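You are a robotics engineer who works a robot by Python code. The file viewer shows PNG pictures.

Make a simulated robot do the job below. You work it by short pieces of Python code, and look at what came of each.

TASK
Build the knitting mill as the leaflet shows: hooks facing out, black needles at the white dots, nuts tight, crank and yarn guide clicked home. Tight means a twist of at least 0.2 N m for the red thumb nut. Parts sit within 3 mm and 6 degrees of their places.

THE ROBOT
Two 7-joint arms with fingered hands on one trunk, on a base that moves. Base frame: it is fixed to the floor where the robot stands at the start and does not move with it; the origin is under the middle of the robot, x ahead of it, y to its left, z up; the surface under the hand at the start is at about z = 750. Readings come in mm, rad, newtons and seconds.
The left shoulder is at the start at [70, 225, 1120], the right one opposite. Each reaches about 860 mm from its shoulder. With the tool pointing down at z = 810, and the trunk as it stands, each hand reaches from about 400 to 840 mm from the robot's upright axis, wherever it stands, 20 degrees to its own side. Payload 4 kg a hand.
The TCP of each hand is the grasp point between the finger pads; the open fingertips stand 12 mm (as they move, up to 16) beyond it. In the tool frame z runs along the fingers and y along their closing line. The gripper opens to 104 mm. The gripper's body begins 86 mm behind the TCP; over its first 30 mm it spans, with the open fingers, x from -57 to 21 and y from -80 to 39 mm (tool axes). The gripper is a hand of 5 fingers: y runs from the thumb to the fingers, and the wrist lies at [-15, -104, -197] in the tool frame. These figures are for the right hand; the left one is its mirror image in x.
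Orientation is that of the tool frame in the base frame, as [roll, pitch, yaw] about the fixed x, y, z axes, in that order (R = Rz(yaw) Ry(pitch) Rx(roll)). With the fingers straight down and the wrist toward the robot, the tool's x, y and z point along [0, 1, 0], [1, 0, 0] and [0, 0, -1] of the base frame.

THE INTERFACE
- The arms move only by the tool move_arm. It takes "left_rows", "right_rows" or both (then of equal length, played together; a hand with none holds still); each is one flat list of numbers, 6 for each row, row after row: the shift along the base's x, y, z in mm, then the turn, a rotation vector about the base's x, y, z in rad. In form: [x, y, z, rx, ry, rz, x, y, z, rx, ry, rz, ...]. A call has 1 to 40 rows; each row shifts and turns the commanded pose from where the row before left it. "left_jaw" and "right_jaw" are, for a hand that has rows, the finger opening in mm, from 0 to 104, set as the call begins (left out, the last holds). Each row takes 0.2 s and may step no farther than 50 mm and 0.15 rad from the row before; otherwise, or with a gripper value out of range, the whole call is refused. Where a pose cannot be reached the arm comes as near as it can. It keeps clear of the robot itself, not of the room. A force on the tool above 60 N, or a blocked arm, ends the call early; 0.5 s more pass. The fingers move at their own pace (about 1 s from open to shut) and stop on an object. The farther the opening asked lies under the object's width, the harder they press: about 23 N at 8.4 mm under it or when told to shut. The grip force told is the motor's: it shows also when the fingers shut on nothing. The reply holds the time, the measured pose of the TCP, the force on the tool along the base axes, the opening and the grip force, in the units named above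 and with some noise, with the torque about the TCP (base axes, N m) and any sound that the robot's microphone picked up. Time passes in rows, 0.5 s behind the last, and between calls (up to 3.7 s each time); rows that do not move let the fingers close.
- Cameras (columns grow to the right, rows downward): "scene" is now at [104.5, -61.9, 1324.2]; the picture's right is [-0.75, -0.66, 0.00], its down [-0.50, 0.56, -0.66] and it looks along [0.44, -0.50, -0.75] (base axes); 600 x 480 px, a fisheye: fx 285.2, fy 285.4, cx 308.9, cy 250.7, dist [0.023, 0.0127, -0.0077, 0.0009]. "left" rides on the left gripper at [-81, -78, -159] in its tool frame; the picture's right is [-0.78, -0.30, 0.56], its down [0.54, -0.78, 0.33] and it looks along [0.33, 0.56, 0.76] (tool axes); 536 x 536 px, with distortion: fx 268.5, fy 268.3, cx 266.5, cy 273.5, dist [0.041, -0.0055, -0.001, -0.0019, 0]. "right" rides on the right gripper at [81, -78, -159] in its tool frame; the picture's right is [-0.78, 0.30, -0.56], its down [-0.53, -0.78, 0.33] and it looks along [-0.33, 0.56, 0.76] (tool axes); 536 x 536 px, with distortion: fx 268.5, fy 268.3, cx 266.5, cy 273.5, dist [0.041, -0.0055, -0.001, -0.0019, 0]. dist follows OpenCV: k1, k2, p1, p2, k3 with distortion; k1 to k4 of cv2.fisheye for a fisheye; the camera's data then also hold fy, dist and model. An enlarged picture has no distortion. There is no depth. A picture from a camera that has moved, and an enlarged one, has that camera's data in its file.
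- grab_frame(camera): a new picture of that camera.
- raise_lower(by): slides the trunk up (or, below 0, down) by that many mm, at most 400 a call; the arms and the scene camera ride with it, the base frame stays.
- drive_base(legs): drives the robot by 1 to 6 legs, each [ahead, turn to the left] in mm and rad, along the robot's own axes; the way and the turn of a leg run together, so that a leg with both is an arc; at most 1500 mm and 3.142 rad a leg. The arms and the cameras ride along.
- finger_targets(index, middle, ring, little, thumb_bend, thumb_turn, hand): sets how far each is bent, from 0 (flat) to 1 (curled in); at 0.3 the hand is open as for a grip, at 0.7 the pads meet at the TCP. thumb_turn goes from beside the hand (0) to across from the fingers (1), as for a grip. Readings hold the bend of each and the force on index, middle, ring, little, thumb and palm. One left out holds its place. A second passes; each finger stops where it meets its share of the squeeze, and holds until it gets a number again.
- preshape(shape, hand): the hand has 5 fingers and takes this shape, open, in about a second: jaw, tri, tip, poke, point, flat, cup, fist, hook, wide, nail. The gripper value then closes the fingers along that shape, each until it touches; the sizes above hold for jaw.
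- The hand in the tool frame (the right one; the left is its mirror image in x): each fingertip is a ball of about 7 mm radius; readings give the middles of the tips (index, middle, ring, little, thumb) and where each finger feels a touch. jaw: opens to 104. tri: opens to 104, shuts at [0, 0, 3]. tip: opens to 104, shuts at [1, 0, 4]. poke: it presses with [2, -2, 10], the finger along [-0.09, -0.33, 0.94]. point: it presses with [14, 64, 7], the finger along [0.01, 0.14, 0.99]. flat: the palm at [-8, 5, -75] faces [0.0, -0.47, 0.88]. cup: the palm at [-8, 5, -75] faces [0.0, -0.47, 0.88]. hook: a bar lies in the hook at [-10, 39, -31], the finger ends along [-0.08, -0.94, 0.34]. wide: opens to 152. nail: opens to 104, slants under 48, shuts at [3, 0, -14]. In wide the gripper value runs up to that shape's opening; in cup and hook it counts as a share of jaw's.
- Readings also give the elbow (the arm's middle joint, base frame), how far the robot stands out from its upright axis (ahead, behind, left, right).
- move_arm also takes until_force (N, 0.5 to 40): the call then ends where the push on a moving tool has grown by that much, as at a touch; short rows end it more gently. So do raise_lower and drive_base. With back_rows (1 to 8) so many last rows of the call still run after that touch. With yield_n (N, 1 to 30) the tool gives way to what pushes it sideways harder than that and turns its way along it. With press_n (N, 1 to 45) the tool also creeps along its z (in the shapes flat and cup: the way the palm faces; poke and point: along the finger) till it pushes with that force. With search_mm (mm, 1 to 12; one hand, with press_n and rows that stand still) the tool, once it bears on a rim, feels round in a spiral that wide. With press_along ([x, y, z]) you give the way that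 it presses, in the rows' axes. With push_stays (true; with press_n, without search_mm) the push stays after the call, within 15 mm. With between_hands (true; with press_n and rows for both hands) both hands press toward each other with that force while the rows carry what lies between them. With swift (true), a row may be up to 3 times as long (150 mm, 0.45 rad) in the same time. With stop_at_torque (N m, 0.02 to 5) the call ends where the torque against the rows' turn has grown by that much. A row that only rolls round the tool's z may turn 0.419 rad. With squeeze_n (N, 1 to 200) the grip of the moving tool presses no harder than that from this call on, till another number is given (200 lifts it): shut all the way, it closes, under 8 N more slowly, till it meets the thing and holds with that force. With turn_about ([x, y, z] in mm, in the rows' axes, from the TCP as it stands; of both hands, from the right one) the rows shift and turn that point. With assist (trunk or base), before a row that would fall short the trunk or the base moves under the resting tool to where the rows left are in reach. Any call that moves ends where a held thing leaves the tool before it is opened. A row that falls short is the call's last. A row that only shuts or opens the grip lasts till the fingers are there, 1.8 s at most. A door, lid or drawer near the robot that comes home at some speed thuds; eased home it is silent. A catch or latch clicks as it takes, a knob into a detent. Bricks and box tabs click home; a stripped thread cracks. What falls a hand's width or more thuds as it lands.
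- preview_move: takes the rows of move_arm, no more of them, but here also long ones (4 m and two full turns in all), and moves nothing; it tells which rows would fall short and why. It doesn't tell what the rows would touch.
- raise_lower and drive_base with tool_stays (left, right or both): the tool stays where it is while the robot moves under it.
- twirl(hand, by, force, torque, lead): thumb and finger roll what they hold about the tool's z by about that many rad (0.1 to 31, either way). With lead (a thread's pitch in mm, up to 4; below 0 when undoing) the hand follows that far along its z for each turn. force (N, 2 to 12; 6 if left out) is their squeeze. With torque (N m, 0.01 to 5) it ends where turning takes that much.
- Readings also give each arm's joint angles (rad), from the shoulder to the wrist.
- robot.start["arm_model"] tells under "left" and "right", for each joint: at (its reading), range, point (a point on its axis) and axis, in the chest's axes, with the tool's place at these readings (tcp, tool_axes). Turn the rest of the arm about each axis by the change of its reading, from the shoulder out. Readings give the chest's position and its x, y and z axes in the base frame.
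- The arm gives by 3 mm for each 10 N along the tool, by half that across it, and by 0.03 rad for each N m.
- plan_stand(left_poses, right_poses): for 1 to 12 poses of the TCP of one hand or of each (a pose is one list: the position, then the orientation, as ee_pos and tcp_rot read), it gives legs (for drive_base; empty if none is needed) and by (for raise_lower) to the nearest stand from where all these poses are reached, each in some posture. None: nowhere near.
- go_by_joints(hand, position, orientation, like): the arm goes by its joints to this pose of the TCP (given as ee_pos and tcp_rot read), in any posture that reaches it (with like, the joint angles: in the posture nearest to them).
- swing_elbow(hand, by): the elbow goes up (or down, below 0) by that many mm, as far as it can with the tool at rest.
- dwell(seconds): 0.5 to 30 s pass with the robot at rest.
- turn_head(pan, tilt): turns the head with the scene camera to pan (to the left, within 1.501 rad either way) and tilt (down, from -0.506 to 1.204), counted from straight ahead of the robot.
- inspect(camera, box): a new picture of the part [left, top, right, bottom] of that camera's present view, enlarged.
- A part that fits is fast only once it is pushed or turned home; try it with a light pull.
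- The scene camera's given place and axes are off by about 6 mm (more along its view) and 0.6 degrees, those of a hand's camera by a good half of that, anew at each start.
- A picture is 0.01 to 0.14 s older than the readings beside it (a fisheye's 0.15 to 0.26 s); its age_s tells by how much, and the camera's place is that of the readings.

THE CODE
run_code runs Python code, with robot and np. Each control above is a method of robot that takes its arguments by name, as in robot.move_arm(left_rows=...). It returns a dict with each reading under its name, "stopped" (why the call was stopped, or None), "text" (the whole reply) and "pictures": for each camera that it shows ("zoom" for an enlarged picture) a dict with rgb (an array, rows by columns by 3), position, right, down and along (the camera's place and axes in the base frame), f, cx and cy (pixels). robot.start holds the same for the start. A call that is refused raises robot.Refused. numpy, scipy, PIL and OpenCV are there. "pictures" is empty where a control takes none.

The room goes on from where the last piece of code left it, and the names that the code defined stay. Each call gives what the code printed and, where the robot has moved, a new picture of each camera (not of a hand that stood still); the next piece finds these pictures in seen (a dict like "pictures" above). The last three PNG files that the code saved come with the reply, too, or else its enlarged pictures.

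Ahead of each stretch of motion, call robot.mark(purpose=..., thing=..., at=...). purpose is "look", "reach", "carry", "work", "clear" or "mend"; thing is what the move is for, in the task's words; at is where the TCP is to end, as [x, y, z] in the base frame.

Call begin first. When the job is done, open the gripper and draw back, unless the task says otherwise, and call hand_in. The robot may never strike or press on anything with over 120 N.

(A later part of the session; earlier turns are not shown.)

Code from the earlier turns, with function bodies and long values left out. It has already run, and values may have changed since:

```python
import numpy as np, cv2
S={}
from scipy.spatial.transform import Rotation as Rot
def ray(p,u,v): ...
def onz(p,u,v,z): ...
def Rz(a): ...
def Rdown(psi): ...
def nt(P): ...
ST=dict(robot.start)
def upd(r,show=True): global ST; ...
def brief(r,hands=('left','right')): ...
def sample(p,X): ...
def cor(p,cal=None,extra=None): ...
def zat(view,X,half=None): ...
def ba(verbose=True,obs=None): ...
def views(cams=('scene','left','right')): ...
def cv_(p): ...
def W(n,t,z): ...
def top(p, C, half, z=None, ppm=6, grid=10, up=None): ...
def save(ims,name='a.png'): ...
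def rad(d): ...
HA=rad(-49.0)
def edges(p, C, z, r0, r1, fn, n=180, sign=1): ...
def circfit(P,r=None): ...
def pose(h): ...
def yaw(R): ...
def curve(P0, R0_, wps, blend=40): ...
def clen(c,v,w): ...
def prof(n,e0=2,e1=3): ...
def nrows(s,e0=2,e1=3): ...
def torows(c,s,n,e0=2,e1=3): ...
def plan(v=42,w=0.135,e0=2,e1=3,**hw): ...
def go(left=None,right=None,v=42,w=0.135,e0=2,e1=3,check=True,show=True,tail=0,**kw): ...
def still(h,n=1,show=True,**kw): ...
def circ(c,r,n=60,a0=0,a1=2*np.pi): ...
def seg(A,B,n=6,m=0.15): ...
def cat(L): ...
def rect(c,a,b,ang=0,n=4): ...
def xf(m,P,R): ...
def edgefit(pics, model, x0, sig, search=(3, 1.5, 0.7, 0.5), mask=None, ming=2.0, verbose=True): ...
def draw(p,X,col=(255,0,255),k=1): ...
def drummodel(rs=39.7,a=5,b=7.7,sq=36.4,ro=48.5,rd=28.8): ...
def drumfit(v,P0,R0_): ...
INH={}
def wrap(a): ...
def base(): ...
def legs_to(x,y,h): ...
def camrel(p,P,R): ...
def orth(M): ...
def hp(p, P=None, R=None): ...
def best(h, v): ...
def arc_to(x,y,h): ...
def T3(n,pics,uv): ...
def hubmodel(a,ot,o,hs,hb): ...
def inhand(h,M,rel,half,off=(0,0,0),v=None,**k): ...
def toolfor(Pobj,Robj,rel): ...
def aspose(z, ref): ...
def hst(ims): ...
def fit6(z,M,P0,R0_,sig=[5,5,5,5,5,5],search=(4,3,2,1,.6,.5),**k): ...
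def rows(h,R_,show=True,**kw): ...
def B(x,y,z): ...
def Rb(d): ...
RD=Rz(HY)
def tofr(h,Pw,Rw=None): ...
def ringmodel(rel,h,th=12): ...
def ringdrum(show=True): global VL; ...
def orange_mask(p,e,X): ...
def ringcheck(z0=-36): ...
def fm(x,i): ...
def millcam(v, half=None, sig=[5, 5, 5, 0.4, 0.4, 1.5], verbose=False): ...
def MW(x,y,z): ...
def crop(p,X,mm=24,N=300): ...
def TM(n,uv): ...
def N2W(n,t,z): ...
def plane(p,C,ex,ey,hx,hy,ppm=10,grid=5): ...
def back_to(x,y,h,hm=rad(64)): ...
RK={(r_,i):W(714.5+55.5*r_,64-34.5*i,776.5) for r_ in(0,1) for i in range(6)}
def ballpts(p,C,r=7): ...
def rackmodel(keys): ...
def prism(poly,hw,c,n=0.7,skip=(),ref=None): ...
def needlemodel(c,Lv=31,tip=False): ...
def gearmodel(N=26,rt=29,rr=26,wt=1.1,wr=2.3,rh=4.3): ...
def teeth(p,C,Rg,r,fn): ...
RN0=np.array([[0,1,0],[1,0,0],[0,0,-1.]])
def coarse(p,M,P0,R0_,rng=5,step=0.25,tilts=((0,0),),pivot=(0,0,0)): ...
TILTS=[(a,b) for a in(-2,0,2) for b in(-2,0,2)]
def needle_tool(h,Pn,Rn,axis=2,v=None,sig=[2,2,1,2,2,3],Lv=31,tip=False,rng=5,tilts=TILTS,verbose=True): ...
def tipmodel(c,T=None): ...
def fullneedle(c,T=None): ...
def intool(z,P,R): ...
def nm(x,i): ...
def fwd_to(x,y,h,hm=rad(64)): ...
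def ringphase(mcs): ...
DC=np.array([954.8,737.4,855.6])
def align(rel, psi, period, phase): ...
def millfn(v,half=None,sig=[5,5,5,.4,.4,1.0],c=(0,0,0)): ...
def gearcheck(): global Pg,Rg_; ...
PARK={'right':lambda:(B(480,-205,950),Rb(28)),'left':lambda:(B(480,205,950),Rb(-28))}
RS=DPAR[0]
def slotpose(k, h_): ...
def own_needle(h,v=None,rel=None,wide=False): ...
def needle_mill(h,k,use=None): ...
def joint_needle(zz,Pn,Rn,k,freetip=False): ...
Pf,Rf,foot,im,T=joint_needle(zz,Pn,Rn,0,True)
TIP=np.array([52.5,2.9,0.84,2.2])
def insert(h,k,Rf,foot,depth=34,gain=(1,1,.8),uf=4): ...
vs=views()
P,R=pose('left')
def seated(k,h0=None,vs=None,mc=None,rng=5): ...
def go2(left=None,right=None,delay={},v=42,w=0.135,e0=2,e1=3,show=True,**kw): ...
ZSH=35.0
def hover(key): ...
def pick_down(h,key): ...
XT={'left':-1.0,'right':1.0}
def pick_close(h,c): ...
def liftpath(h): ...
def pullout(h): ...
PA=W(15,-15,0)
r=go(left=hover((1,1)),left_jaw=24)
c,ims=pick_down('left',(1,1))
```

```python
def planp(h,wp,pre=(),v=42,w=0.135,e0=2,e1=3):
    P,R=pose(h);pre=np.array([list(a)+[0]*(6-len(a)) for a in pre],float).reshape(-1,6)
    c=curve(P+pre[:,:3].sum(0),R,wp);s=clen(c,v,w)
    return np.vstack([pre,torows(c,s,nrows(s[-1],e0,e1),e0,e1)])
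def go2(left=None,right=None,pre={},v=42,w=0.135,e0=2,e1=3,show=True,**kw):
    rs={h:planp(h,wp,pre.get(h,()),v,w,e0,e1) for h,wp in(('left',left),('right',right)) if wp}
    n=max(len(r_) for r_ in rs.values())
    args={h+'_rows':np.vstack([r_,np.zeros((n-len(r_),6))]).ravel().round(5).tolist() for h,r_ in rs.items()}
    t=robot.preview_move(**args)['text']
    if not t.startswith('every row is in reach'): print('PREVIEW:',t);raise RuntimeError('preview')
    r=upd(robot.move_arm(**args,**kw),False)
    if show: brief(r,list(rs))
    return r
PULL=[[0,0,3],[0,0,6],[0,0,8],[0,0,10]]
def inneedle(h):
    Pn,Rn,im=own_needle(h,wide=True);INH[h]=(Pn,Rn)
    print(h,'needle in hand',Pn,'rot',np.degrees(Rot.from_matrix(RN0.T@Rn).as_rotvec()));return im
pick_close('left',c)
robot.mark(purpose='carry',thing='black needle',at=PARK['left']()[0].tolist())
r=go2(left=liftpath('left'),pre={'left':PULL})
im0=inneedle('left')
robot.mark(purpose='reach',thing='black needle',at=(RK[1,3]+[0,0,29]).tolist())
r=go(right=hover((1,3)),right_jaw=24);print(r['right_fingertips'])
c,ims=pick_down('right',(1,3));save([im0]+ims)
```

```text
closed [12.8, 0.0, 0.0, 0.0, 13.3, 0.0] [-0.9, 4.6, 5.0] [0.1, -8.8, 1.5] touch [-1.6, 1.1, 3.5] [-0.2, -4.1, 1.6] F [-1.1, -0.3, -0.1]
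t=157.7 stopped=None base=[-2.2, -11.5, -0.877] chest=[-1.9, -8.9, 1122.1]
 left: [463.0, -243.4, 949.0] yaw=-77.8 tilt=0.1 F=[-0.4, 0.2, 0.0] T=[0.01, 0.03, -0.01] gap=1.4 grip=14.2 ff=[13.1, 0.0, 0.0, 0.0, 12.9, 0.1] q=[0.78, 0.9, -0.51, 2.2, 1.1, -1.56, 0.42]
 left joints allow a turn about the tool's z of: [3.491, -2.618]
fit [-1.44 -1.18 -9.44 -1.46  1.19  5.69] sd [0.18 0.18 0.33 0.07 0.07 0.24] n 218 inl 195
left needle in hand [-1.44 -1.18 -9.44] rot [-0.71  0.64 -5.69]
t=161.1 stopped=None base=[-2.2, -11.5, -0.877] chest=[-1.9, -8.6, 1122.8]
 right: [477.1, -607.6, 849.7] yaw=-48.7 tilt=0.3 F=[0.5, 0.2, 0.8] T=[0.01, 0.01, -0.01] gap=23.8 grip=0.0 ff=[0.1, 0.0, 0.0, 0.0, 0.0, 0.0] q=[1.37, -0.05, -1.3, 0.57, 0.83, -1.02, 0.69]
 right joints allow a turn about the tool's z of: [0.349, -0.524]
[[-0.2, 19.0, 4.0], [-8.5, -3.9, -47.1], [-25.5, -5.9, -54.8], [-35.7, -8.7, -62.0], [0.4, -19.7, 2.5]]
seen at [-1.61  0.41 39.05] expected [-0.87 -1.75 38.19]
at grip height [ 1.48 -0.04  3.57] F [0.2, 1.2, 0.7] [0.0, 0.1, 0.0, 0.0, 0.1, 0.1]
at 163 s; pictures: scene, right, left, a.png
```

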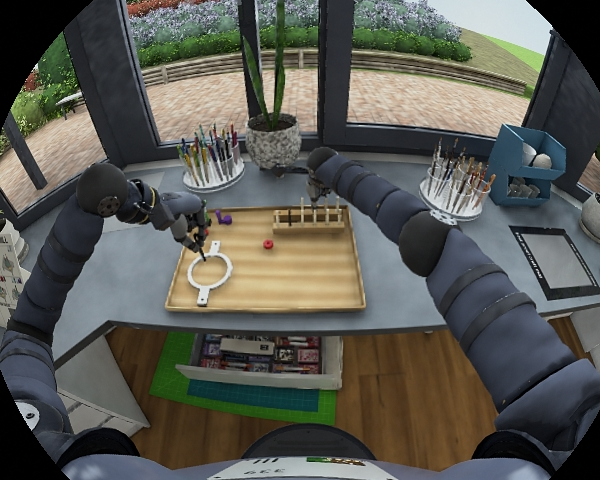

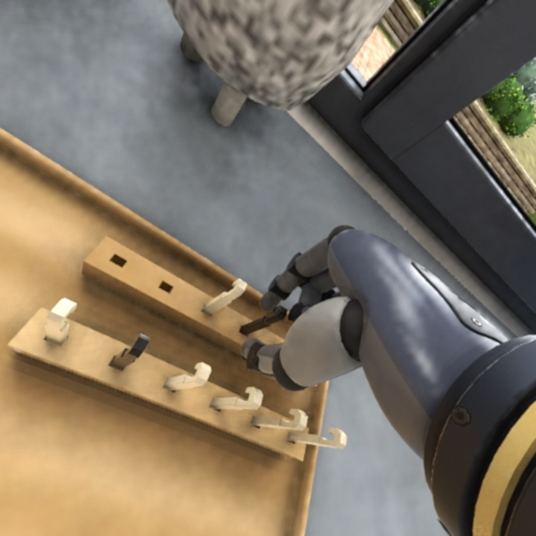

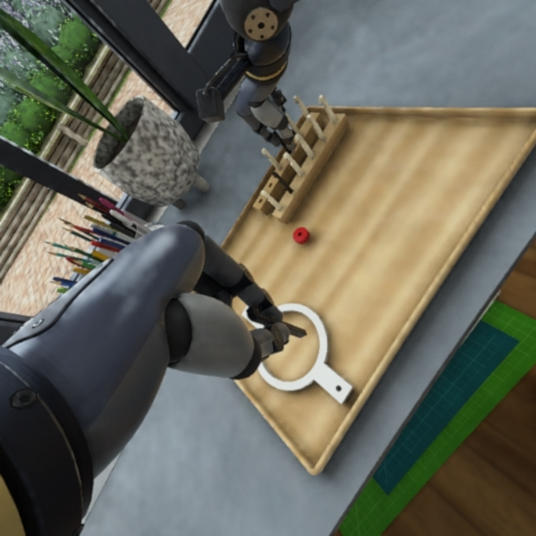

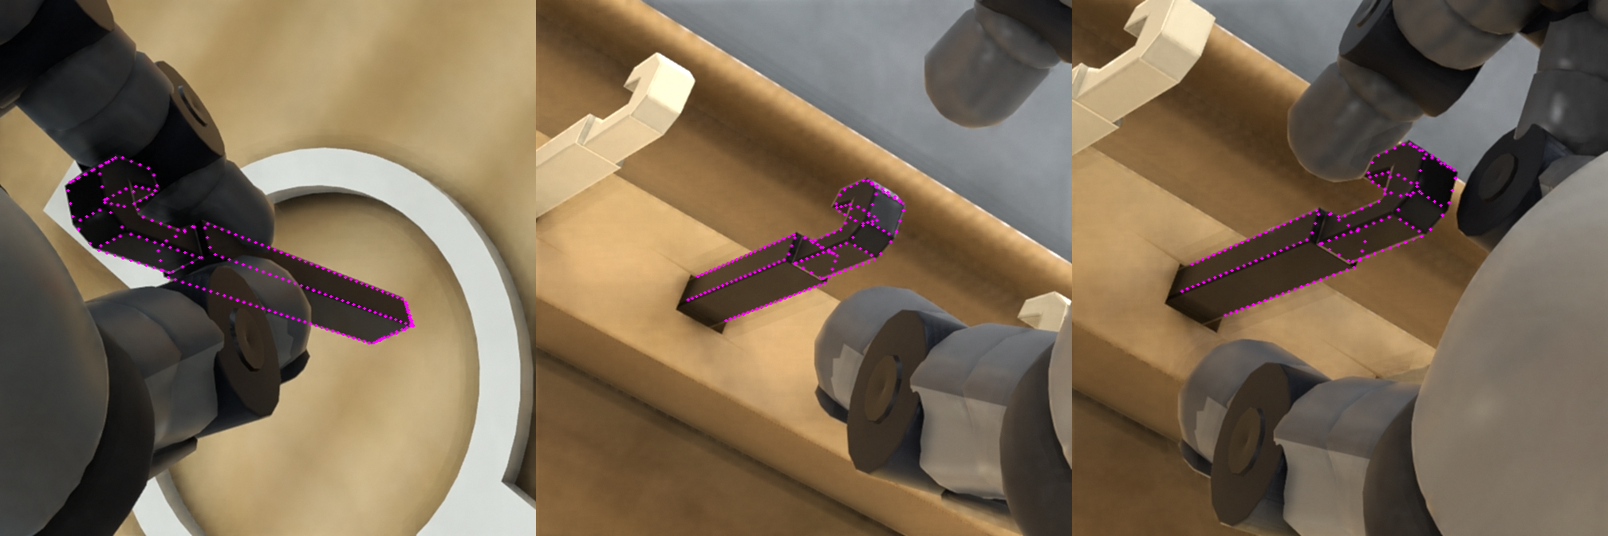

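```python
pick_close('right',c)
robot.mark(purpose='carry',thing='black needles',at=MW(0,RS,14).tolist())
r=go2(right=liftpath('right'),pre={'right':PULL})
im0=inneedle('right')
r=upd(robot.drive_base(legs=fwd_to(365,595,rad(13))))
def over(h,k,hgt=7):
    Ps,Rs=slotpose(k,hgt);Pt,Rt=toolfor(MW(*Ps),RD@Rs,INH[h]);P,R=pose(h)
    hi=Pt+[0,0,48];a0=yaw(R);a1=yaw(Rt);da=wrap(a1-base()[2]-(1.4 if h=='right' else -1.4))+(1.4 if h=='right' else -1.4)-wrap(a0-base()[2])
    wp=[]
    if abs(da)>2.0: wp.append(((P+hi)/2+[0,0,10],Rz(da/2)@R))
    return wp+[(hi,Rt),(Pt,None)]
def measure(h,k):
    vs=views();P,R=pose(h);Pn=RD.T@(P+R@INH[h][0]-DC);Rn=RD.T@R@INH[h][1];zz=[];ims=[]
    for v in vs:
        f=millfn(v);z=f(zat(v,MW(*(Pn+Rn@[0,0,-22])),50));ims.append(f.im)
        if np.linalg.norm(f.Pd-DC)<4.5: zz.append(z)
        else: print('dropped',v,f.Pd)
    Pf,Rf,foot,im,T=joint_needle(zz,Pn,Rn,k);return Rf,foot,im,ims
r=go(right=over('right',3),v=38,w=0.125)
Rf,foot,im,ims=measure('right',3);save([im])
```

```text
closed [12.0, 0.0, 0.0, 0.0, 12.8, 0.0] [1.1, 5.4, 4.2] [-0.5, -7.7, 2.5] touch [1.8, 2.0, 2.6] [0.0, -1.9, 3.6] F [-1.3, 0.9, 0.2]
t=168.6 stopped=None base=[-2.2, -11.5, -0.877] chest=[-1.9, -9.3, 1119.5]
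 right: [147.1, -509.6, 948.2] yaw=-22.3 tilt=0.3 F=[-0.1, 0.2, 0.2] T=[0.0, -0.03, -0.01] gap=1.5 grip=13.7 ff=[12.2, 0.0, 0.1, 0.0, 12.0, 0.0] q=[1.38, 1.16, -1.25, 2.19, 1.25, -1.17, 0.58]
 right joints allow a turn about the tool's z of: [2.618, -3.491]
fit [-0.37  0.86 -7.7  -0.08 -0.88 -4.7 ] sd [0.2  0.2  0.36 0.08 0.08 0.23] n 217 inl 192
right needle in hand [-0.37  0.86 -7.7 ] rot [1.03 2.   4.69]
t=179.2 stopped=None base=[351.1, 609.1, 0.242] chest=[349.1, 608.5, 1120.1]
 left: [763.8, 924.3, 950.3] yaw=-13.8 tilt=0.2 F=[-0.1, 0.0, 0.3] T=[0.01, -0.02, 0.02] gap=0.8 grip=13.5 ff=[12.7, 0.0, 0.0, 0.1, 12.5, 0.0] q=[0.8, 0.91, -0.52, 2.2, 1.1, -1.56, 0.43]
 right: [863.8, 525.2, 948.8] yaw=41.6 tilt=0.2 F=[-0.2, 0.2, 0.1] T=[0.04, -0.01, 0.01] gap=1.7 grip=14.1 ff=[12.4, 0.0, 0.0, 0.1, 12.5, 0.1] q=[1.37, 1.16, -1.25, 2.19, 1.25, -1.18, 0.59]
t=181.7 stopped=None base=[351.0, 609.1, 0.242] chest=[350.0, 608.1, 1117.7]
 right: [985.5, 761.0, 911.8] yaw=35.8 tilt=2.1 F=[-0.2, -0.3, 0.0] T=[0.04, -0.04, 0.02] gap=1.3 grip=14.4 ff=[12.7, 0.0, 0.0, 0.0, 12.6, 0.1] q=[1.42, 0.34, -1.38, 1.41, 0.95, -1.16, 0.74]
 right joints allow a turn about the tool's z of: [1.745, -1.396]
coarse [-0.95 -0.67 -0.49] [0.21 0.21 0.09]
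fit [ 1.47 39.7  63.22 -1.33  0.23 -0.64] sd [0.02 0.02 0.03 0.03 0.03 0.14] n 632 inl 360
foot off (radial,tangential,height) [-1.45 -1.09  7.84] rot err deg [ 0.39  1.38 -0.31]
at 182 s; pictures: scene, right, left, a.png
```

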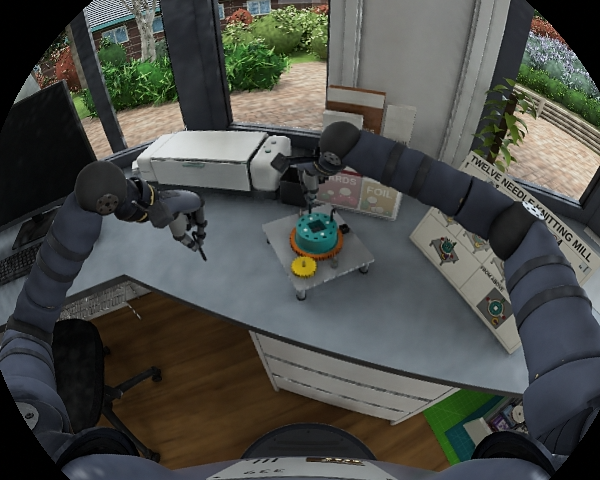

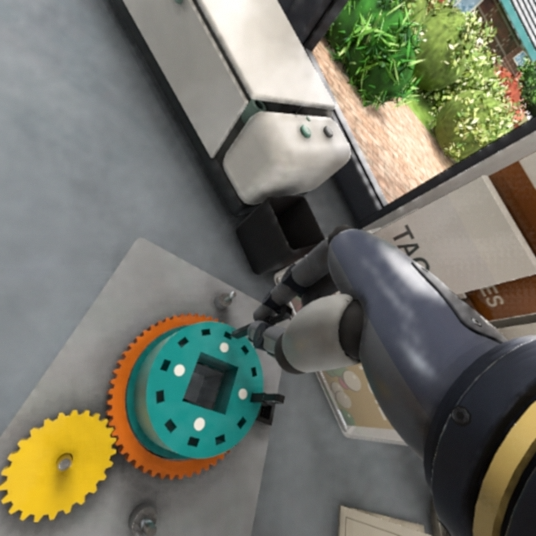

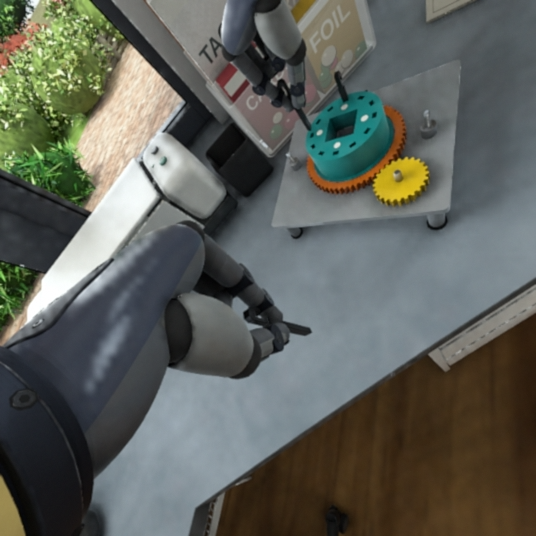

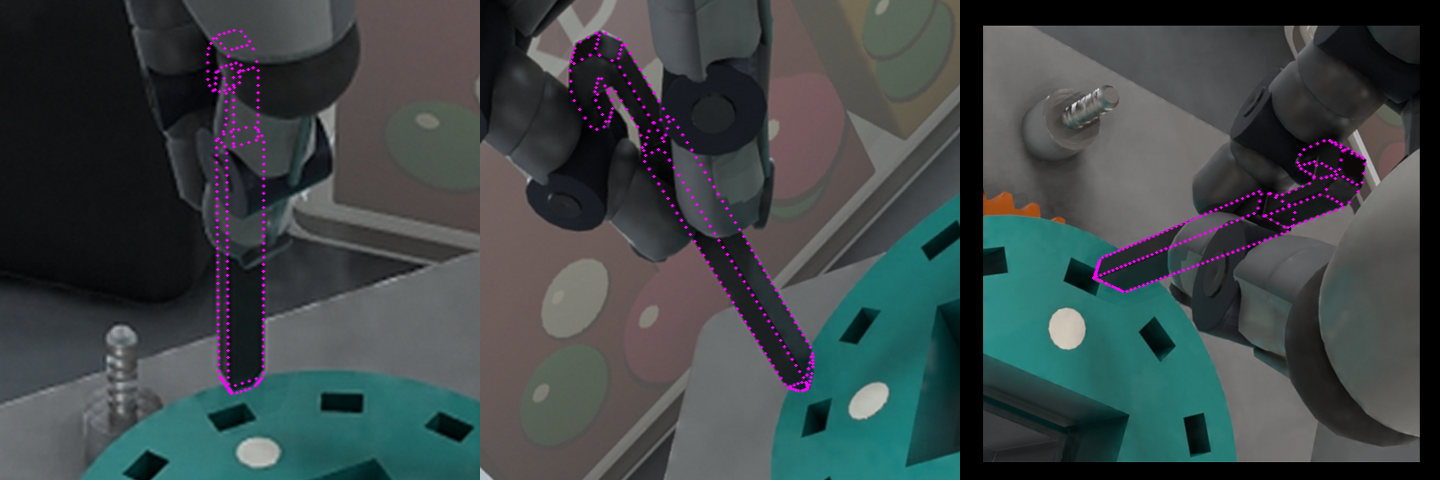

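```python
def release(h,thing):
    robot.mark(purpose='clear',thing=thing,at=PARK[h]()[0].tolist())
    r=still(h,2,jaw=24,show=False)
    P,R=pose(h);hi=P+[0,0,78];Pp,Rp=PARK[h]();wp=[(hi,None,22)]
    c=1.4 if h=='right' else -1.4;b=base()[2];da=(wrap(yaw(Rp)-b-c))-(wrap(yaw(R)-b-c))
    if abs(da)>2.0: wp.append(((hi+Pp)/2+[0,0,10],Rz(da/2)@R))
    return go(**{h:wp+[(Pp,Rp)]},e0=4,w=0.14,show=False)
def put(h,k,Rf,foot,thing):
    P0=pose(h)[0];r=insert(h,k,Rf,foot,depth=35)
    if P0[2]-r[h+'_ee_pos'][2]-foot[2]<28: raise RuntimeError('stopped short')
    release(h,thing)
put('right',3,Rf,foot,'black needle')
im1=seated(3,17.6)
im0=inneedle('left')
save([im1,im0])
wp=over('left',9)
rws=plan(38,0.125,left=wp);print(robot.preview_move(left_rows=rws['left'].ravel().tolist())['text'])
```

```text
t=184.9 stopped=None base=[351.0, 609.1, 0.242] chest=[349.8, 607.7, 1117.7]
 right: [986.4, 762.1, 866.7] yaw=35.7 tilt=3.6 F=[-1.4, -0.7, 1.3] T=[-0.03, 0.02, 0.0] gap=1.4 grip=13.7 ff=[12.0, 0.1, 0.2, 0.0, 13.4, 0.0] q=[1.34, 0.34, -1.41, 1.41, 0.86, -1.1, 0.78]
 right joints allow a turn about the tool's z of: [1.745, -1.571]
went down 45.1 depth about 37.3
slot 3 shoulder [ 0.82 -0.33 17.74] rot [-1.42  0.66  0.06] score 8.62
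fit [ -0.9   -1.56 -10.99  -0.04   0.48   0.44] sd [0.18 0.18 0.34 0.08 0.08 0.2 ] n 212 inl 197
left needle in hand [ -0.9   -1.56 -10.99] rot [-6.22  0.95 -6.08]
every row is in reach
left fingertips at the last pose, as now bent (base frame): [[920.0, 705.0, 903.0], [927.0, 709.0, 967.0], [941.0, 700.0, 975.0], [950.0, 693.0, 981.0], [930.0, 714.0, 905.0]]
at 190 s; pictures: scene, right, a.png
```

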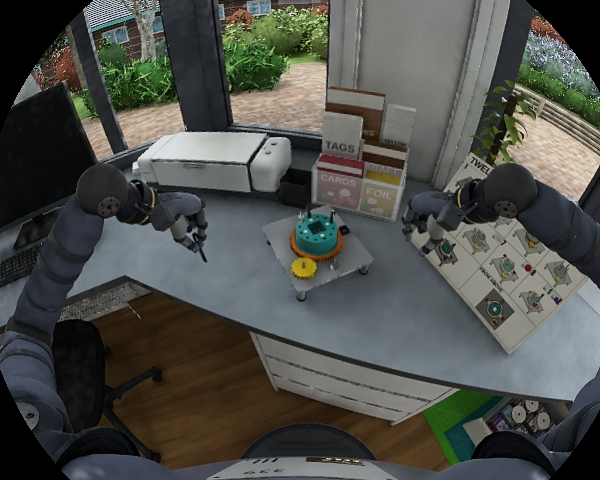

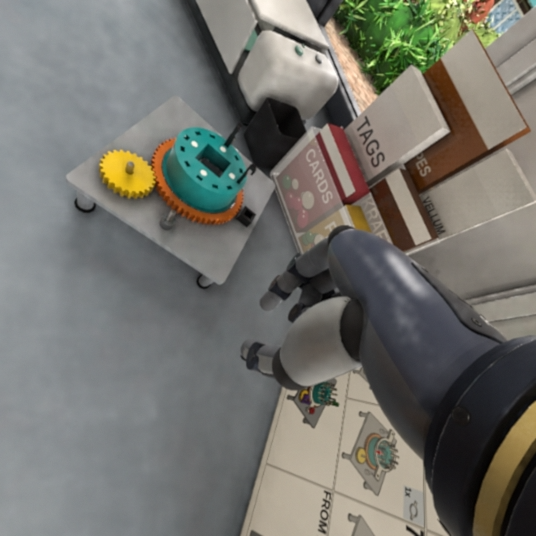

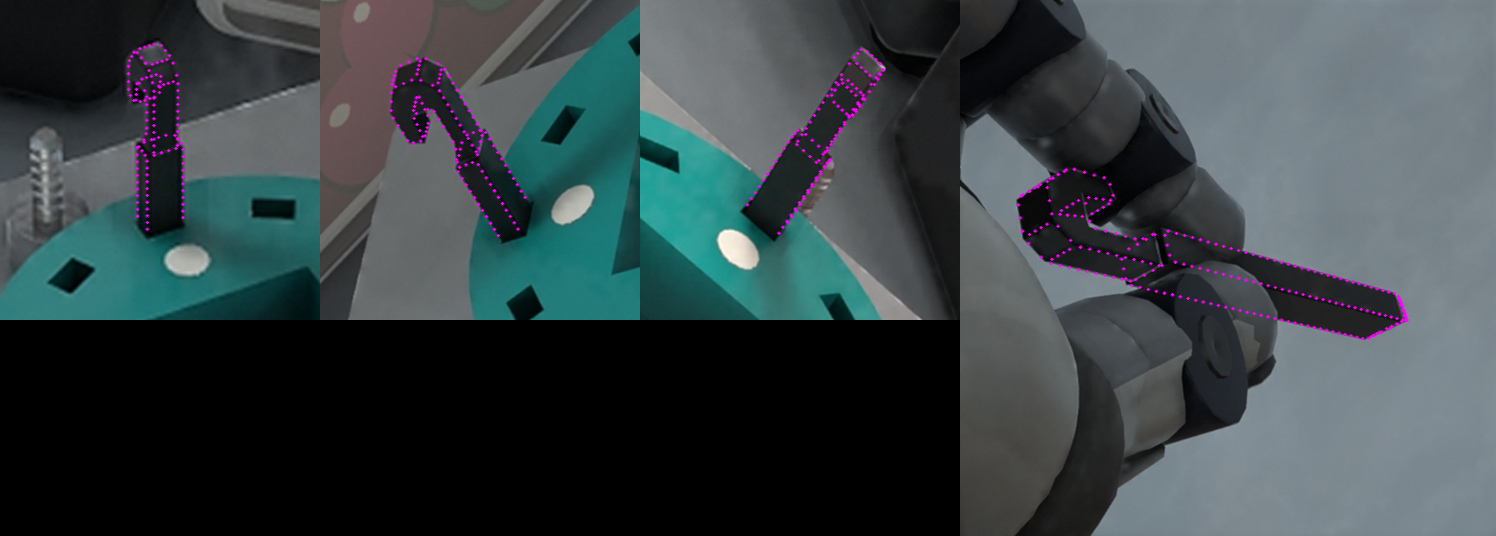

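```python
robot.mark(purpose='carry',thing='black needle',at=MW(0,-RS,14).tolist())
r=go(left=wp,v=38,w=0.125)
im0=inneedle('left')
Rf,foot,im,ims=measure('left',9);save([im])
```

```text
t=194.0 stopped=None base=[351.0, 609.1, 0.242] chest=[348.1, 607.8, 1121.8]
 left: [926.3, 708.3, 905.4] yaw=-133.5 tilt=6.1 F=[-0.1, -0.9, -0.1] T=[-0.01, 0.04, 0.02] gap=1.2 grip=14.1 ff=[12.2, 0.1, 0.0, 0.0, 12.0, 0.0] q=[1.48, -0.13, -1.3, 0.42, 1.92, -1.8, -1.98]
 left joints allow a turn about the tool's z of: [0.0, -4.363]
fit [ -0.39  -1.22 -10.24   0.05  -0.56   2.61] sd [0.21 0.2  0.38 0.08 0.1  0.22] n 205 inl 173
left needle in hand [ -0.39  -1.22 -10.24] rot [-6.76  1.11 -8.69]
coarse [-0.67 -1.64 -2.82] [2.01 0.26 1.85]
pair [-1.16 -1.03 -1.06] [0.77 0.77]
fit [  1.19 -41.09  58.02   0.12  -0.07   0.29] sd [0.01 0.01 0.02 0.02 0.02 0.16] n 599 inl 329
foot off (radial,tangential,height) [0.69 0.58 2.63] rot err deg [-0.64  0.59 -1.95]
at 194 s; pictures: scene, left, a.png
```

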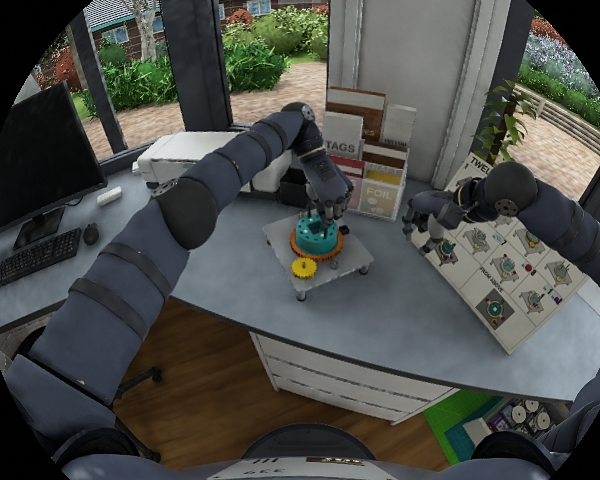

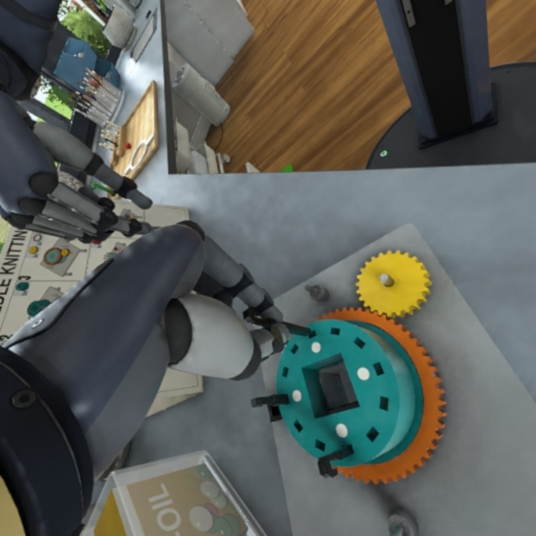

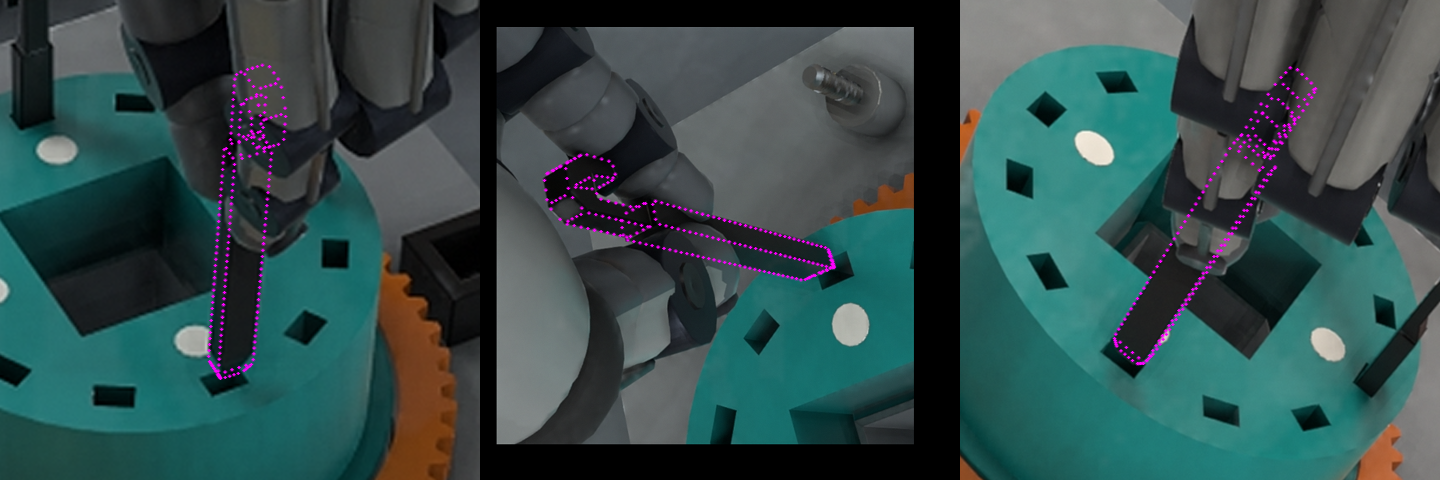

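```python
def put(h,k,Rf,foot,thing):
    P0=pose(h)[0];depth=min(35.5,55.4+INH[h][0][2]-12.0);r=insert(h,k,Rf,foot,depth=depth)
    if P0[2]-r[h+'_ee_pos'][2]-foot[2]<26: raise RuntimeError('stopped short')
    release(h,thing)
put('left',9,Rf,foot,'black needle')
save([seated(9,17.6)])
```

```text
t=196.9 stopped=None base=[351.1, 609.1, 0.242] chest=[350.1, 607.6, 1124.5]
 left: [924.6, 709.0, 871.7] yaw=-132.2 tilt=7.0 F=[-0.2, 0.4, 0.1] T=[0.0, -0.05, -0.02] gap=1.2 grip=13.9 ff=[11.9, 0.0, 0.0, 0.0, 12.5, 0.0] q=[1.43, -0.11, -1.39, 0.43, 2.0, -1.72, -2.02]
 left joints allow a turn about the tool's z of: [0.0, -4.363]
went down 33.7 depth about 31.1
slot 9 shoulder [ 0.59  0.17 18.03] rot [ 1.49 -0.25  0.52] score 7.96
at 203 s; pictures: scene, left, a.png
```

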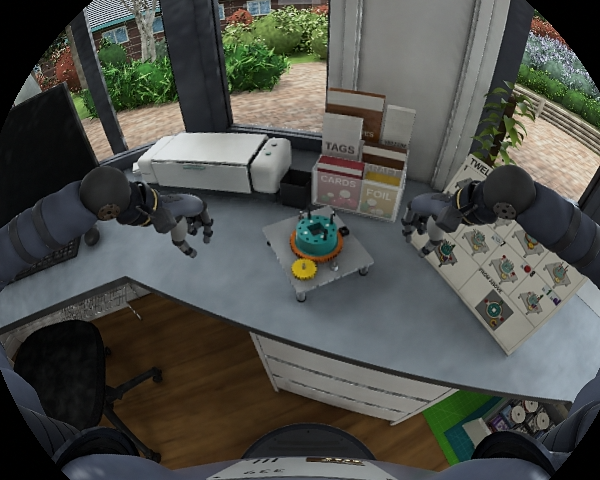

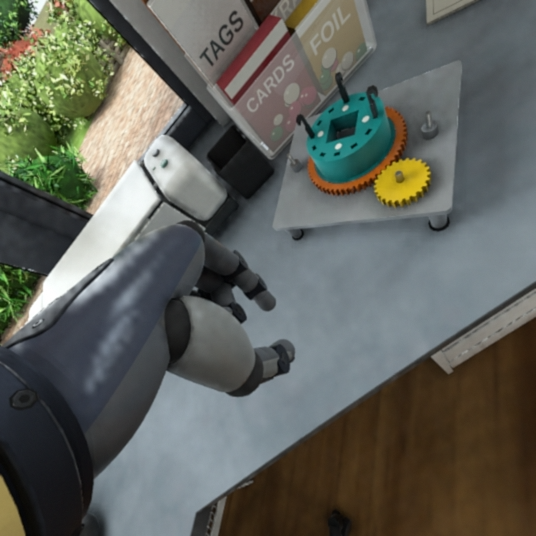

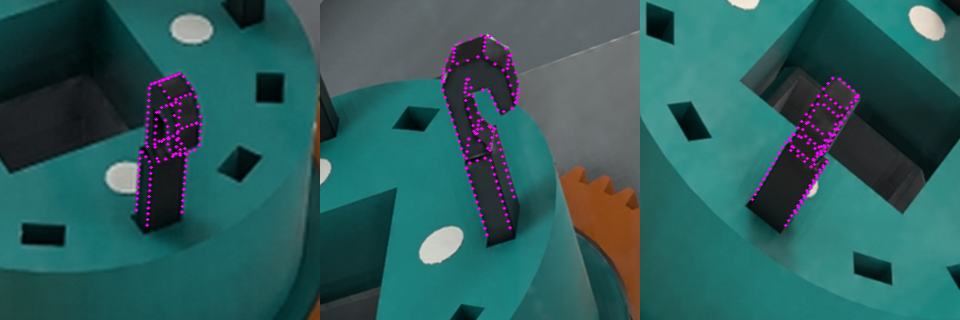

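```python
print(ST['left_elbow'],ST['right_elbow'],ST['stands out'],ST['left_joint angles'])
v=views(('scene',))[0];s=cor(S[v])
print('wheels',onz(s,160,375,0),onz(s,148,455,0),'seat',[onz(s,*uv,480).round() for uv in[(100,340),(104,400),(80,440),(60,320),(15,360)]])
s16,l16=cor(S['s16']),cor(S['l16'])
def brg(p,uv):
    o,d=ray(p,*uv);return o.round(),round(np.degrees(np.arctan2(d[1],d[0])),1),round(d[2]/np.hypot(d[0],d[1]),3)
for uv in[(185,71),(205,77),(222,97),(233,125),(238,145),(158,95),(165,130),(200,165)]: print('s',uv,brg(s16,uv))
for uv in[(0,121),(30,120),(80,132),(130,160),(170,195),(170,215),(110,247),(40,228)]: print('l',uv,brg(l16,uv))
save([np.clip(S['s16']['rgb'][50:270,130:330].repeat(3,0).repeat(3,1)*1.8,0,255).astype(np.uint8),np.clip(S['l16']['rgb'][90:310,0:300].repeat(3,0).repeat(3,1)*1.8,0,255).astype(np.uint8)])
```

```text
[433.3, 1165.9, 1126.5] [687.4, 156.2, 1098.5] [533.0, 270.0, 589.0, 590.0] [1.573, 1.176, -1.503, 2.194, 1.253, -1.073, 0.614]
wheels [ 622.91 1446.84    0.  ] [ 231.67 1333.34    0.  ] seat [array([ 588., 1463.,  480.]), array([ 405., 1315.,  480.]), array([ 236., 1339.,  480.]), array([ 577., 1735.,  480.]), array([ 309., 1872.,  480.])]
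s (185, 71) (array([  64.,  117., 1324.]), np.float64(86.3), np.float64(-0.181))
s (205, 77) (array([  64.,  117., 1324.]), np.float64(82.8), np.float64(-0.217))
s (222, 97) (array([  64.,  117., 1324.]), np.float64(80.2), np.float64(-0.299))
s (233, 125) (array([  64.,  117., 1324.]), np.float64(78.9), np.float64(-0.412))
s (238, 145) (array([  64.,  117., 1324.]), np.float64(78.6), np.float64(-0.497))
s (158, 95) (array([  64.,  117., 1324.]), np.float64(92.2), np.float64(-0.236))
s (165, 130) (array([  64.,  117., 1324.]), np.float64(92.7), np.float64(-0.364))
s (200, 165) (array([  64.,  117., 1324.]), np.float64(87.6), np.float64(-0.543))
l (0, 121) (array([  35.,  404., 1106.]), np.float64(79.4), np.float64(-0.035))
l (30, 120) (array([  35.,  404., 1106.]), np.float64(77.1), np.float64(-0.075))
l (80, 132) (array([  35.,  404., 1106.]), np.float64(74.4), np.float64(-0.166))
l (130, 160) (array([  35.,  404., 1106.]), np.float64(73.5), np.float64(-0.302))
l (170, 195) (array([  35.,  404., 1106.]), np.float64(74.8), np.float64(-0.467))
l (170, 215) (array([  35.,  404., 1106.]), np.float64(78.4), np.float64(-0.507))
l (110, 247) (array([  35.,  404., 1106.]), np.float64(89.8), np.float64(-0.378))
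l (40, 228) (array([  35.,  404., 1106.]), np.float64(91.2), np.float64(-0.195))
at 203 s; pictures: a.png
```

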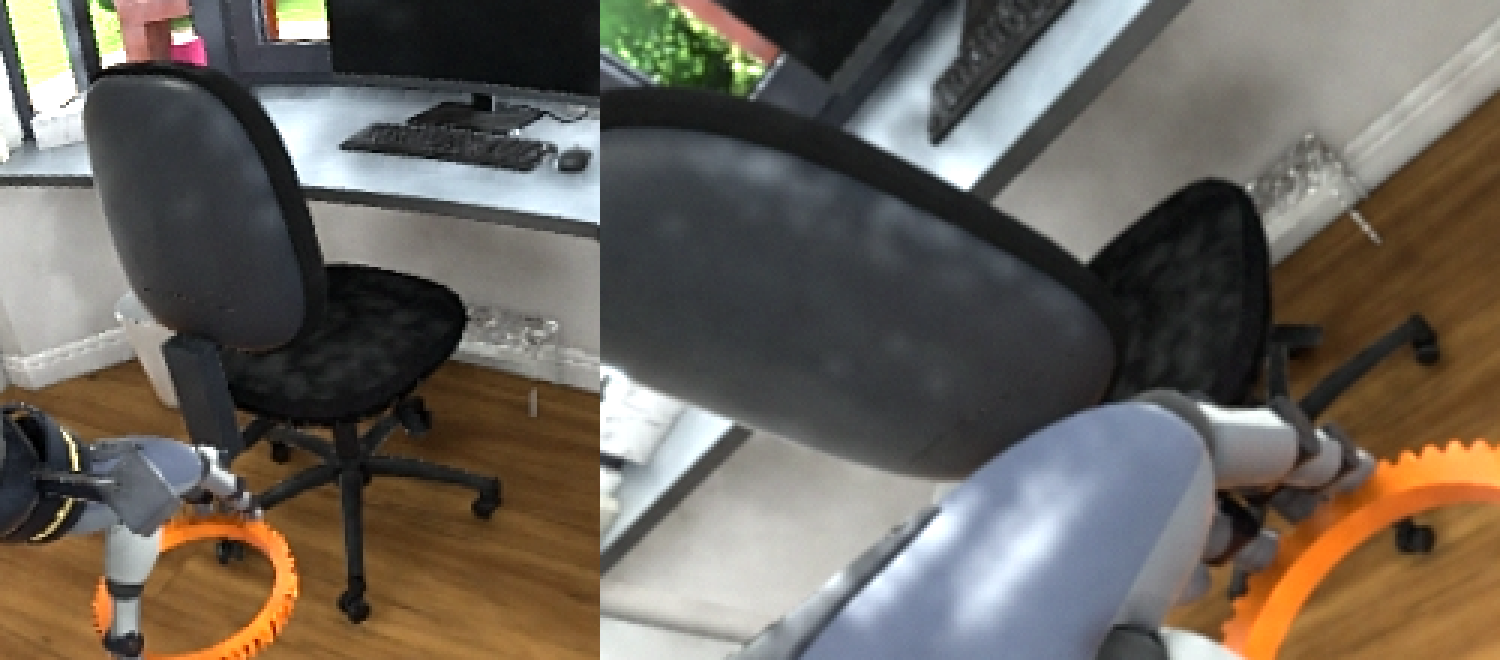

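```python
def pick_down(h,key):
    P0,R0_=tofr(h,RK[key]+[0,0,ZSH],Rz(HA))
    Pn,Rn,im1=needle_tool(h,P0,R0_,sig=[2,2,.7,2,2,3],Lv=32,verbose=False)
    c=Pn+Rn@[0,0,-10];print('seen at',Pn,'expected',P0)
    if np.linalg.norm((Pn-P0)[:2])>5: save([im1]);raise RuntimeError('needle not where expected')
    P,R=pose(h);d=R@np.array([c[0]+XT[h]*0.7,c[1]+0.5,Pn[2]+6.0])
    r=go(**{h:[(P+[d[0],d[1],-10],Rdown(HA),8),(P+d,None)]},v=15,show=False,check=False)
    dz=P[2]-r[h+'_ee_pos'][2];z=Pn[2]-(dz-d[2])/2
    Pn,Rn,im2=needle_tool(h,np.array([0,-.5,z]),RN0,sig=[2,2,.7,2,2,3],Lv=32,verbose=False)
    c=Pn+Rn@[0,0,-10];print('at grip height',c,'F',r[h+'_ft_force'],r[h+'_finger forces'])
    return c,[im1,im2]
def to_tray(n=18,t=-5):
    PA=W(n,t,0);r=upd(robot.drive_base(legs=back_to(PA[0],PA[1],HA)),False);print('at tray',nt(np.array(r['chest position'])),np.degrees(base()[2]).round(1),r['stopped'],r['text'].split('\n')[-1] if r['stopped'] else '')
def to_stand(x=365,y=588,h=13):
    r=upd(robot.drive_base(legs=fwd_to(x,y,rad(h))),False);print('at stand',r['chest position'],np.degrees(base()[2]).round(1),r['stopped'])
robot.mark(purpose='reach',thing='white needle',at=(RK[1,2]+[0,0,29]).tolist())
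to_tray()
r=go(left=hover((1,2)),left_jaw=24)
c,ims=pick_down('left',(1,2));save(ims)
```

```text
at tray [  24.21   -3.55 1126.5 ] -49.1 None 
t=216.3 stopped=None base=[9.4, -20.0, -0.857] chest=[13.1, -21.5, 1119.7]
 left: [501.0, -584.8, 850.8] yaw=-49.2 tilt=0.3 F=[0.4, 0.0, 0.5] T=[0.0, 0.03, -0.02] gap=25.1 grip=0.1 ff=[0.0, 0.0, 0.1, 0.0, 0.1, 0.0] q=[1.44, -0.0, -1.55, 0.72, 0.99, -1.03, 0.88]
 left joints allow a turn about the tool's z of: [0.873, -0.524]
seen at [-0.97 -0.92 36.18] expected [ 0.75 -0.02 39.3 ]
at grip height [-1.11 -1.78  1.98] F [0.1, 0.0, 0.1] [0.1, 0.0, 0.1, 0.0, 0.0, 0.0]
at 218 s; pictures: scene, right, left, a.png
```

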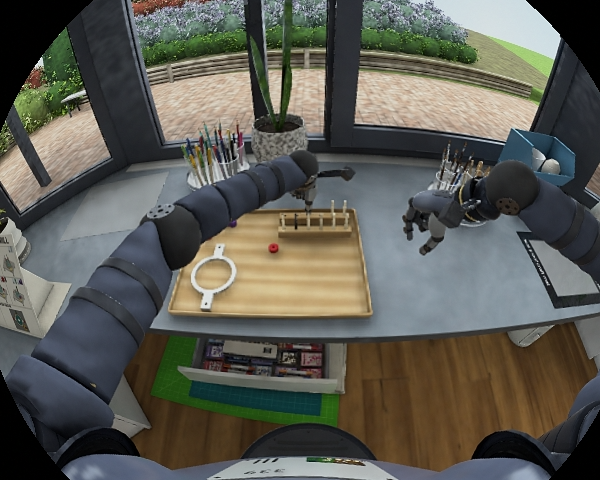

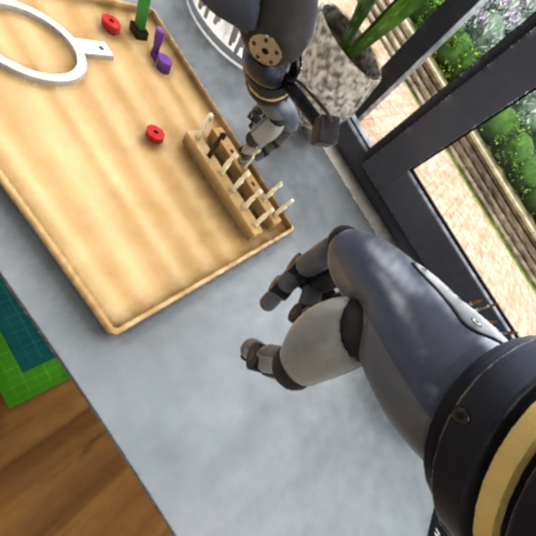

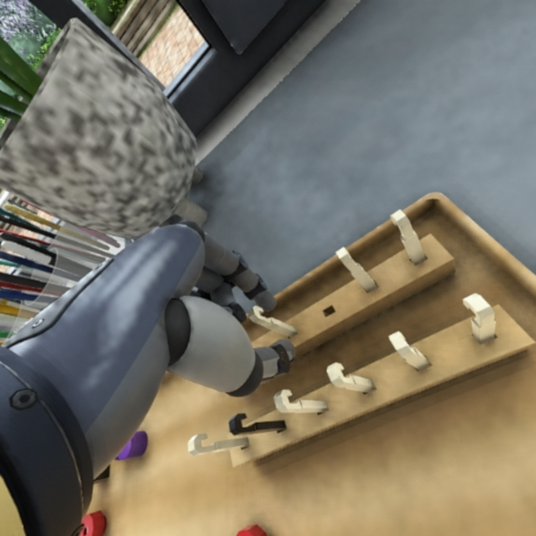

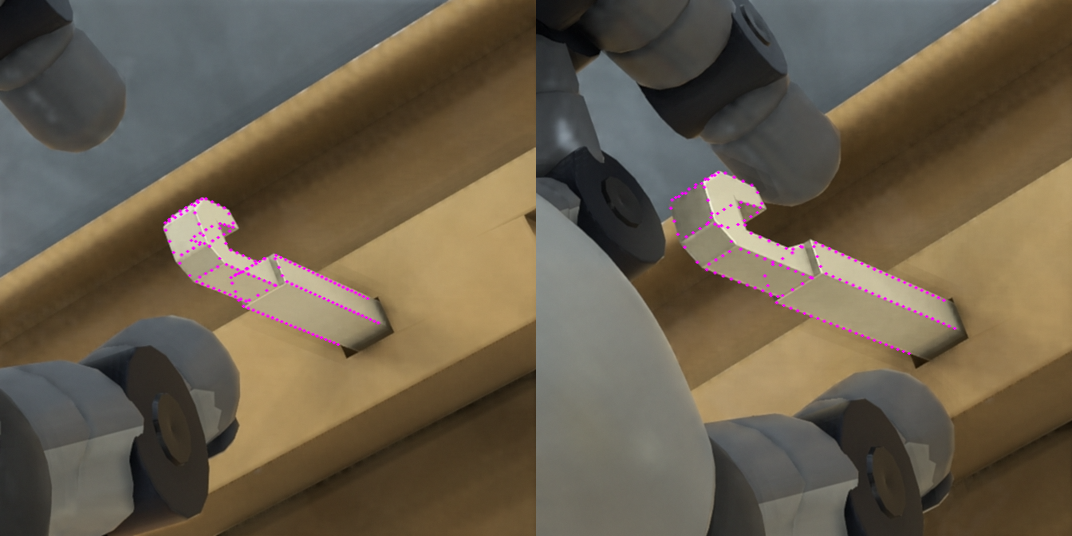

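```python
def rack_needle(h,key,guess=None):
    v=views((h,))[0];P,R=best(h,v);P0=R.T@(RK[key]+[0,0,ZSH]-P);R0_=R.T@Rz(HA)
    if guess is not None: P0[:2]=guess
    Pn,Rn,im=needle_tool(h,P0,R0_,v=v,sig=[2,2,.03,2,2,3],Lv=32,verbose=False)
    return Pn,Rn,im,P0
Pn,Rn,im,P0=rack_needle('left',(1,2));print(ST['left_ee_pos'],Pn,P0,Pn+Rn@[0,0,-10])
v=views(('right',))[0];z=cor(zat(v,RK[1,2]+[0,0,35],45));P,R=pose('left');tips=np.array(ST['left_fingertips'])
save([im,draw(z,np.vstack([ballpts(z,P+R@tips[0])[0],ballpts(z,P+R@tips[4],8)[0],xf(needlemodel(Rz(HA).T@(z['position']-RK[1,2])),P+R@Pn,R@Rn)[0]]))])
```

```text
[501.1, -585.1, 808.5] [ 0.78  0.61 -3.59] [ 0.71  0.07 -3.58] [0.71 0.01 6.39]
at 218 s; pictures: a.png
```

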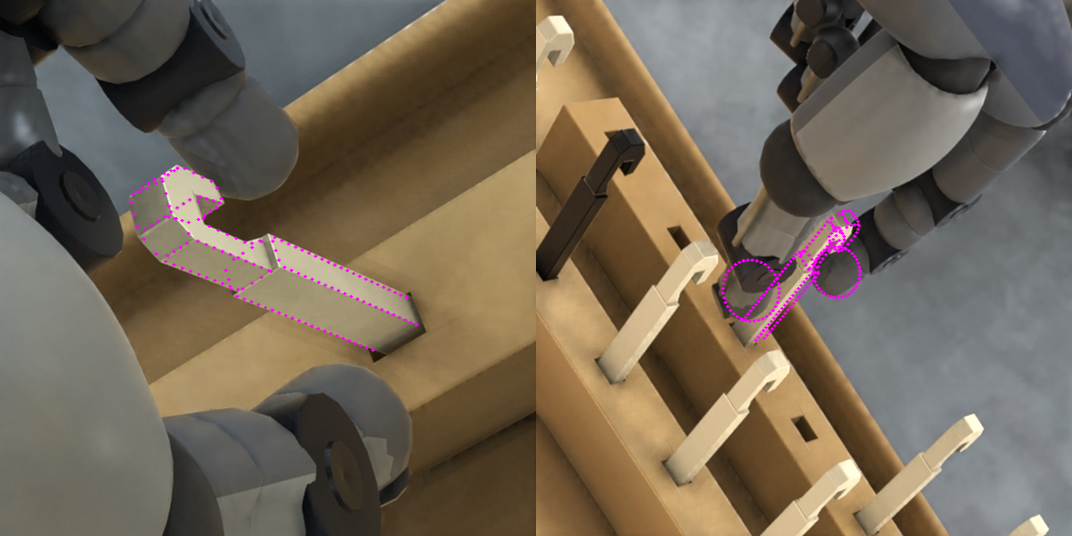

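```python
def pick_down(h,key):
    Pn,Rn,im1,P0=rack_needle(h,key)
    c=Pn+Rn@[0,0,-10];print('seen at',Pn,'expected',P0)
    if np.linalg.norm((Pn-P0)[:2])>5: save([im1]);raise RuntimeError('needle not where expected')
    P,R=pose(h);d=R@np.array([c[0]+XT[h]*0.3,c[1]+0.5,Pn[2]+6.0])
    r=go(**{h:[(P+[d[0],d[1],-10],Rdown(HA),8),(P+d,None)]},v=15,show=False,check=False)
    Pn,Rn,im2,P0=rack_needle(h,key,(0,-.5))
    c=Pn+Rn@[0,0,-10];print('at grip height',c,'F',r[h+'_ft_force'],r[h+'_finger forces'])
    return c,[im1,im2]
def pick_close(h,c):
    if abs(c[0])>4 or abs(c[1])>5: raise RuntimeError('off centre')
    dz=c[2]-4.0 if abs(c[2]-4)>1.5 else 0
    P,R=pose(h);d=R@np.array([c[0]-XT[h]*0.6,c[1]+0.5,dz])
    r=rows(h,[d,[0,0,0],[0,0,0],[0,0,0]],jaw=0,squeeze_n=14,show=False)
    print('closed',r[h+'_finger forces'],r[h+'_fingertips'][0],r[h+'_fingertips'][4],'touch',r[h+'_touch'][0],r[h+'_touch'][4],'F',r[h+'_ft_force'])
    INH[h]=(np.array([XT[h]*0.6,-.4,c[2]-dz-10.]),RN0.copy())
    if min(r[h+'_finger forces'][0],r[h+'_finger forces'][4])<4: raise RuntimeError('no grip')
def own_needle(h,v=None,rel=None,wide=False):
    v=v or views((h,))[0];P,R=pose(h);Pn,Rn=rel or INH[h]
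    z=hp(zat(v,P+R@(Pn+Rn@[0,0,-18]),48));M=fullneedle(Rn.T@(z['position']-Pn))
    T=[(a,b) for a in range(-8,9,2) for b in range(-4,5,2)] if wide else TILTS
    P1,R1,s=coarse(z,M,Pn,Rn,3,tilts=T,pivot=(0,0,-10))
    d=P1-z['position'];P1=z['position']+d*(Pn[2]-z['position'][2])/d[2]
    return fit6(z,M,P1,R1,sig=[1,1,.1,2,2,6],search=(1,.6,.4,.3),ming=1,verbose=False)
def take(h,c,thing):
    pick_close(h,c)
    robot.mark(purpose='carry',thing=thing,at=PARK[h]()[0].tolist())
    r=go2(**{h:liftpath(h)},pre={h:PULL},show=False);print(r['stopped'],r[h+'_finger forces'])
    return inneedle(h)
def reach(h,key,thing):
    robot.mark(purpose='reach',thing=thing,at=(RK[key]+[0,0,29]).tolist())
    r=go(**{h:hover(key),h+'_jaw':24},show=False)
    return pick_down(h,key)
im0=take('left',Pn+Rn@[0,0,-10],'white needle')
c,ims=reach('right',(0,1),'black needle');save([im0]+ims)
```

```text
closed [2.2, 0.1, 0.0, 0.1, 2.2, 0.1] [-0.9, 5.9, 5.1] [0.2, -11.6, 3.0] touch [-1.7, 4.7, -13.8] [0.2, -4.3, 2.8] F [-1.2, -0.5, 0.2]
Traceback (most recent call last):
  File "code81", line 35, in <module>
    im0=take('left',Pn+Rn@[0,0,-10],'white needle')
  File "code81", line 27, in take
    pick_close(h,c)
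    ~~~~~~~~~~^^^^^
  File "code81", line 18, in pick_close
    if min(r[h+'_finger forces'][0],r[h+'_finger forces'][4])<4: raise RuntimeError('no grip')
                                                                 ^^^^^^^^^^^^^^^^^^^^^^^^^^^^^
RuntimeError: no grip
at 219 s; pictures: scene, left
```

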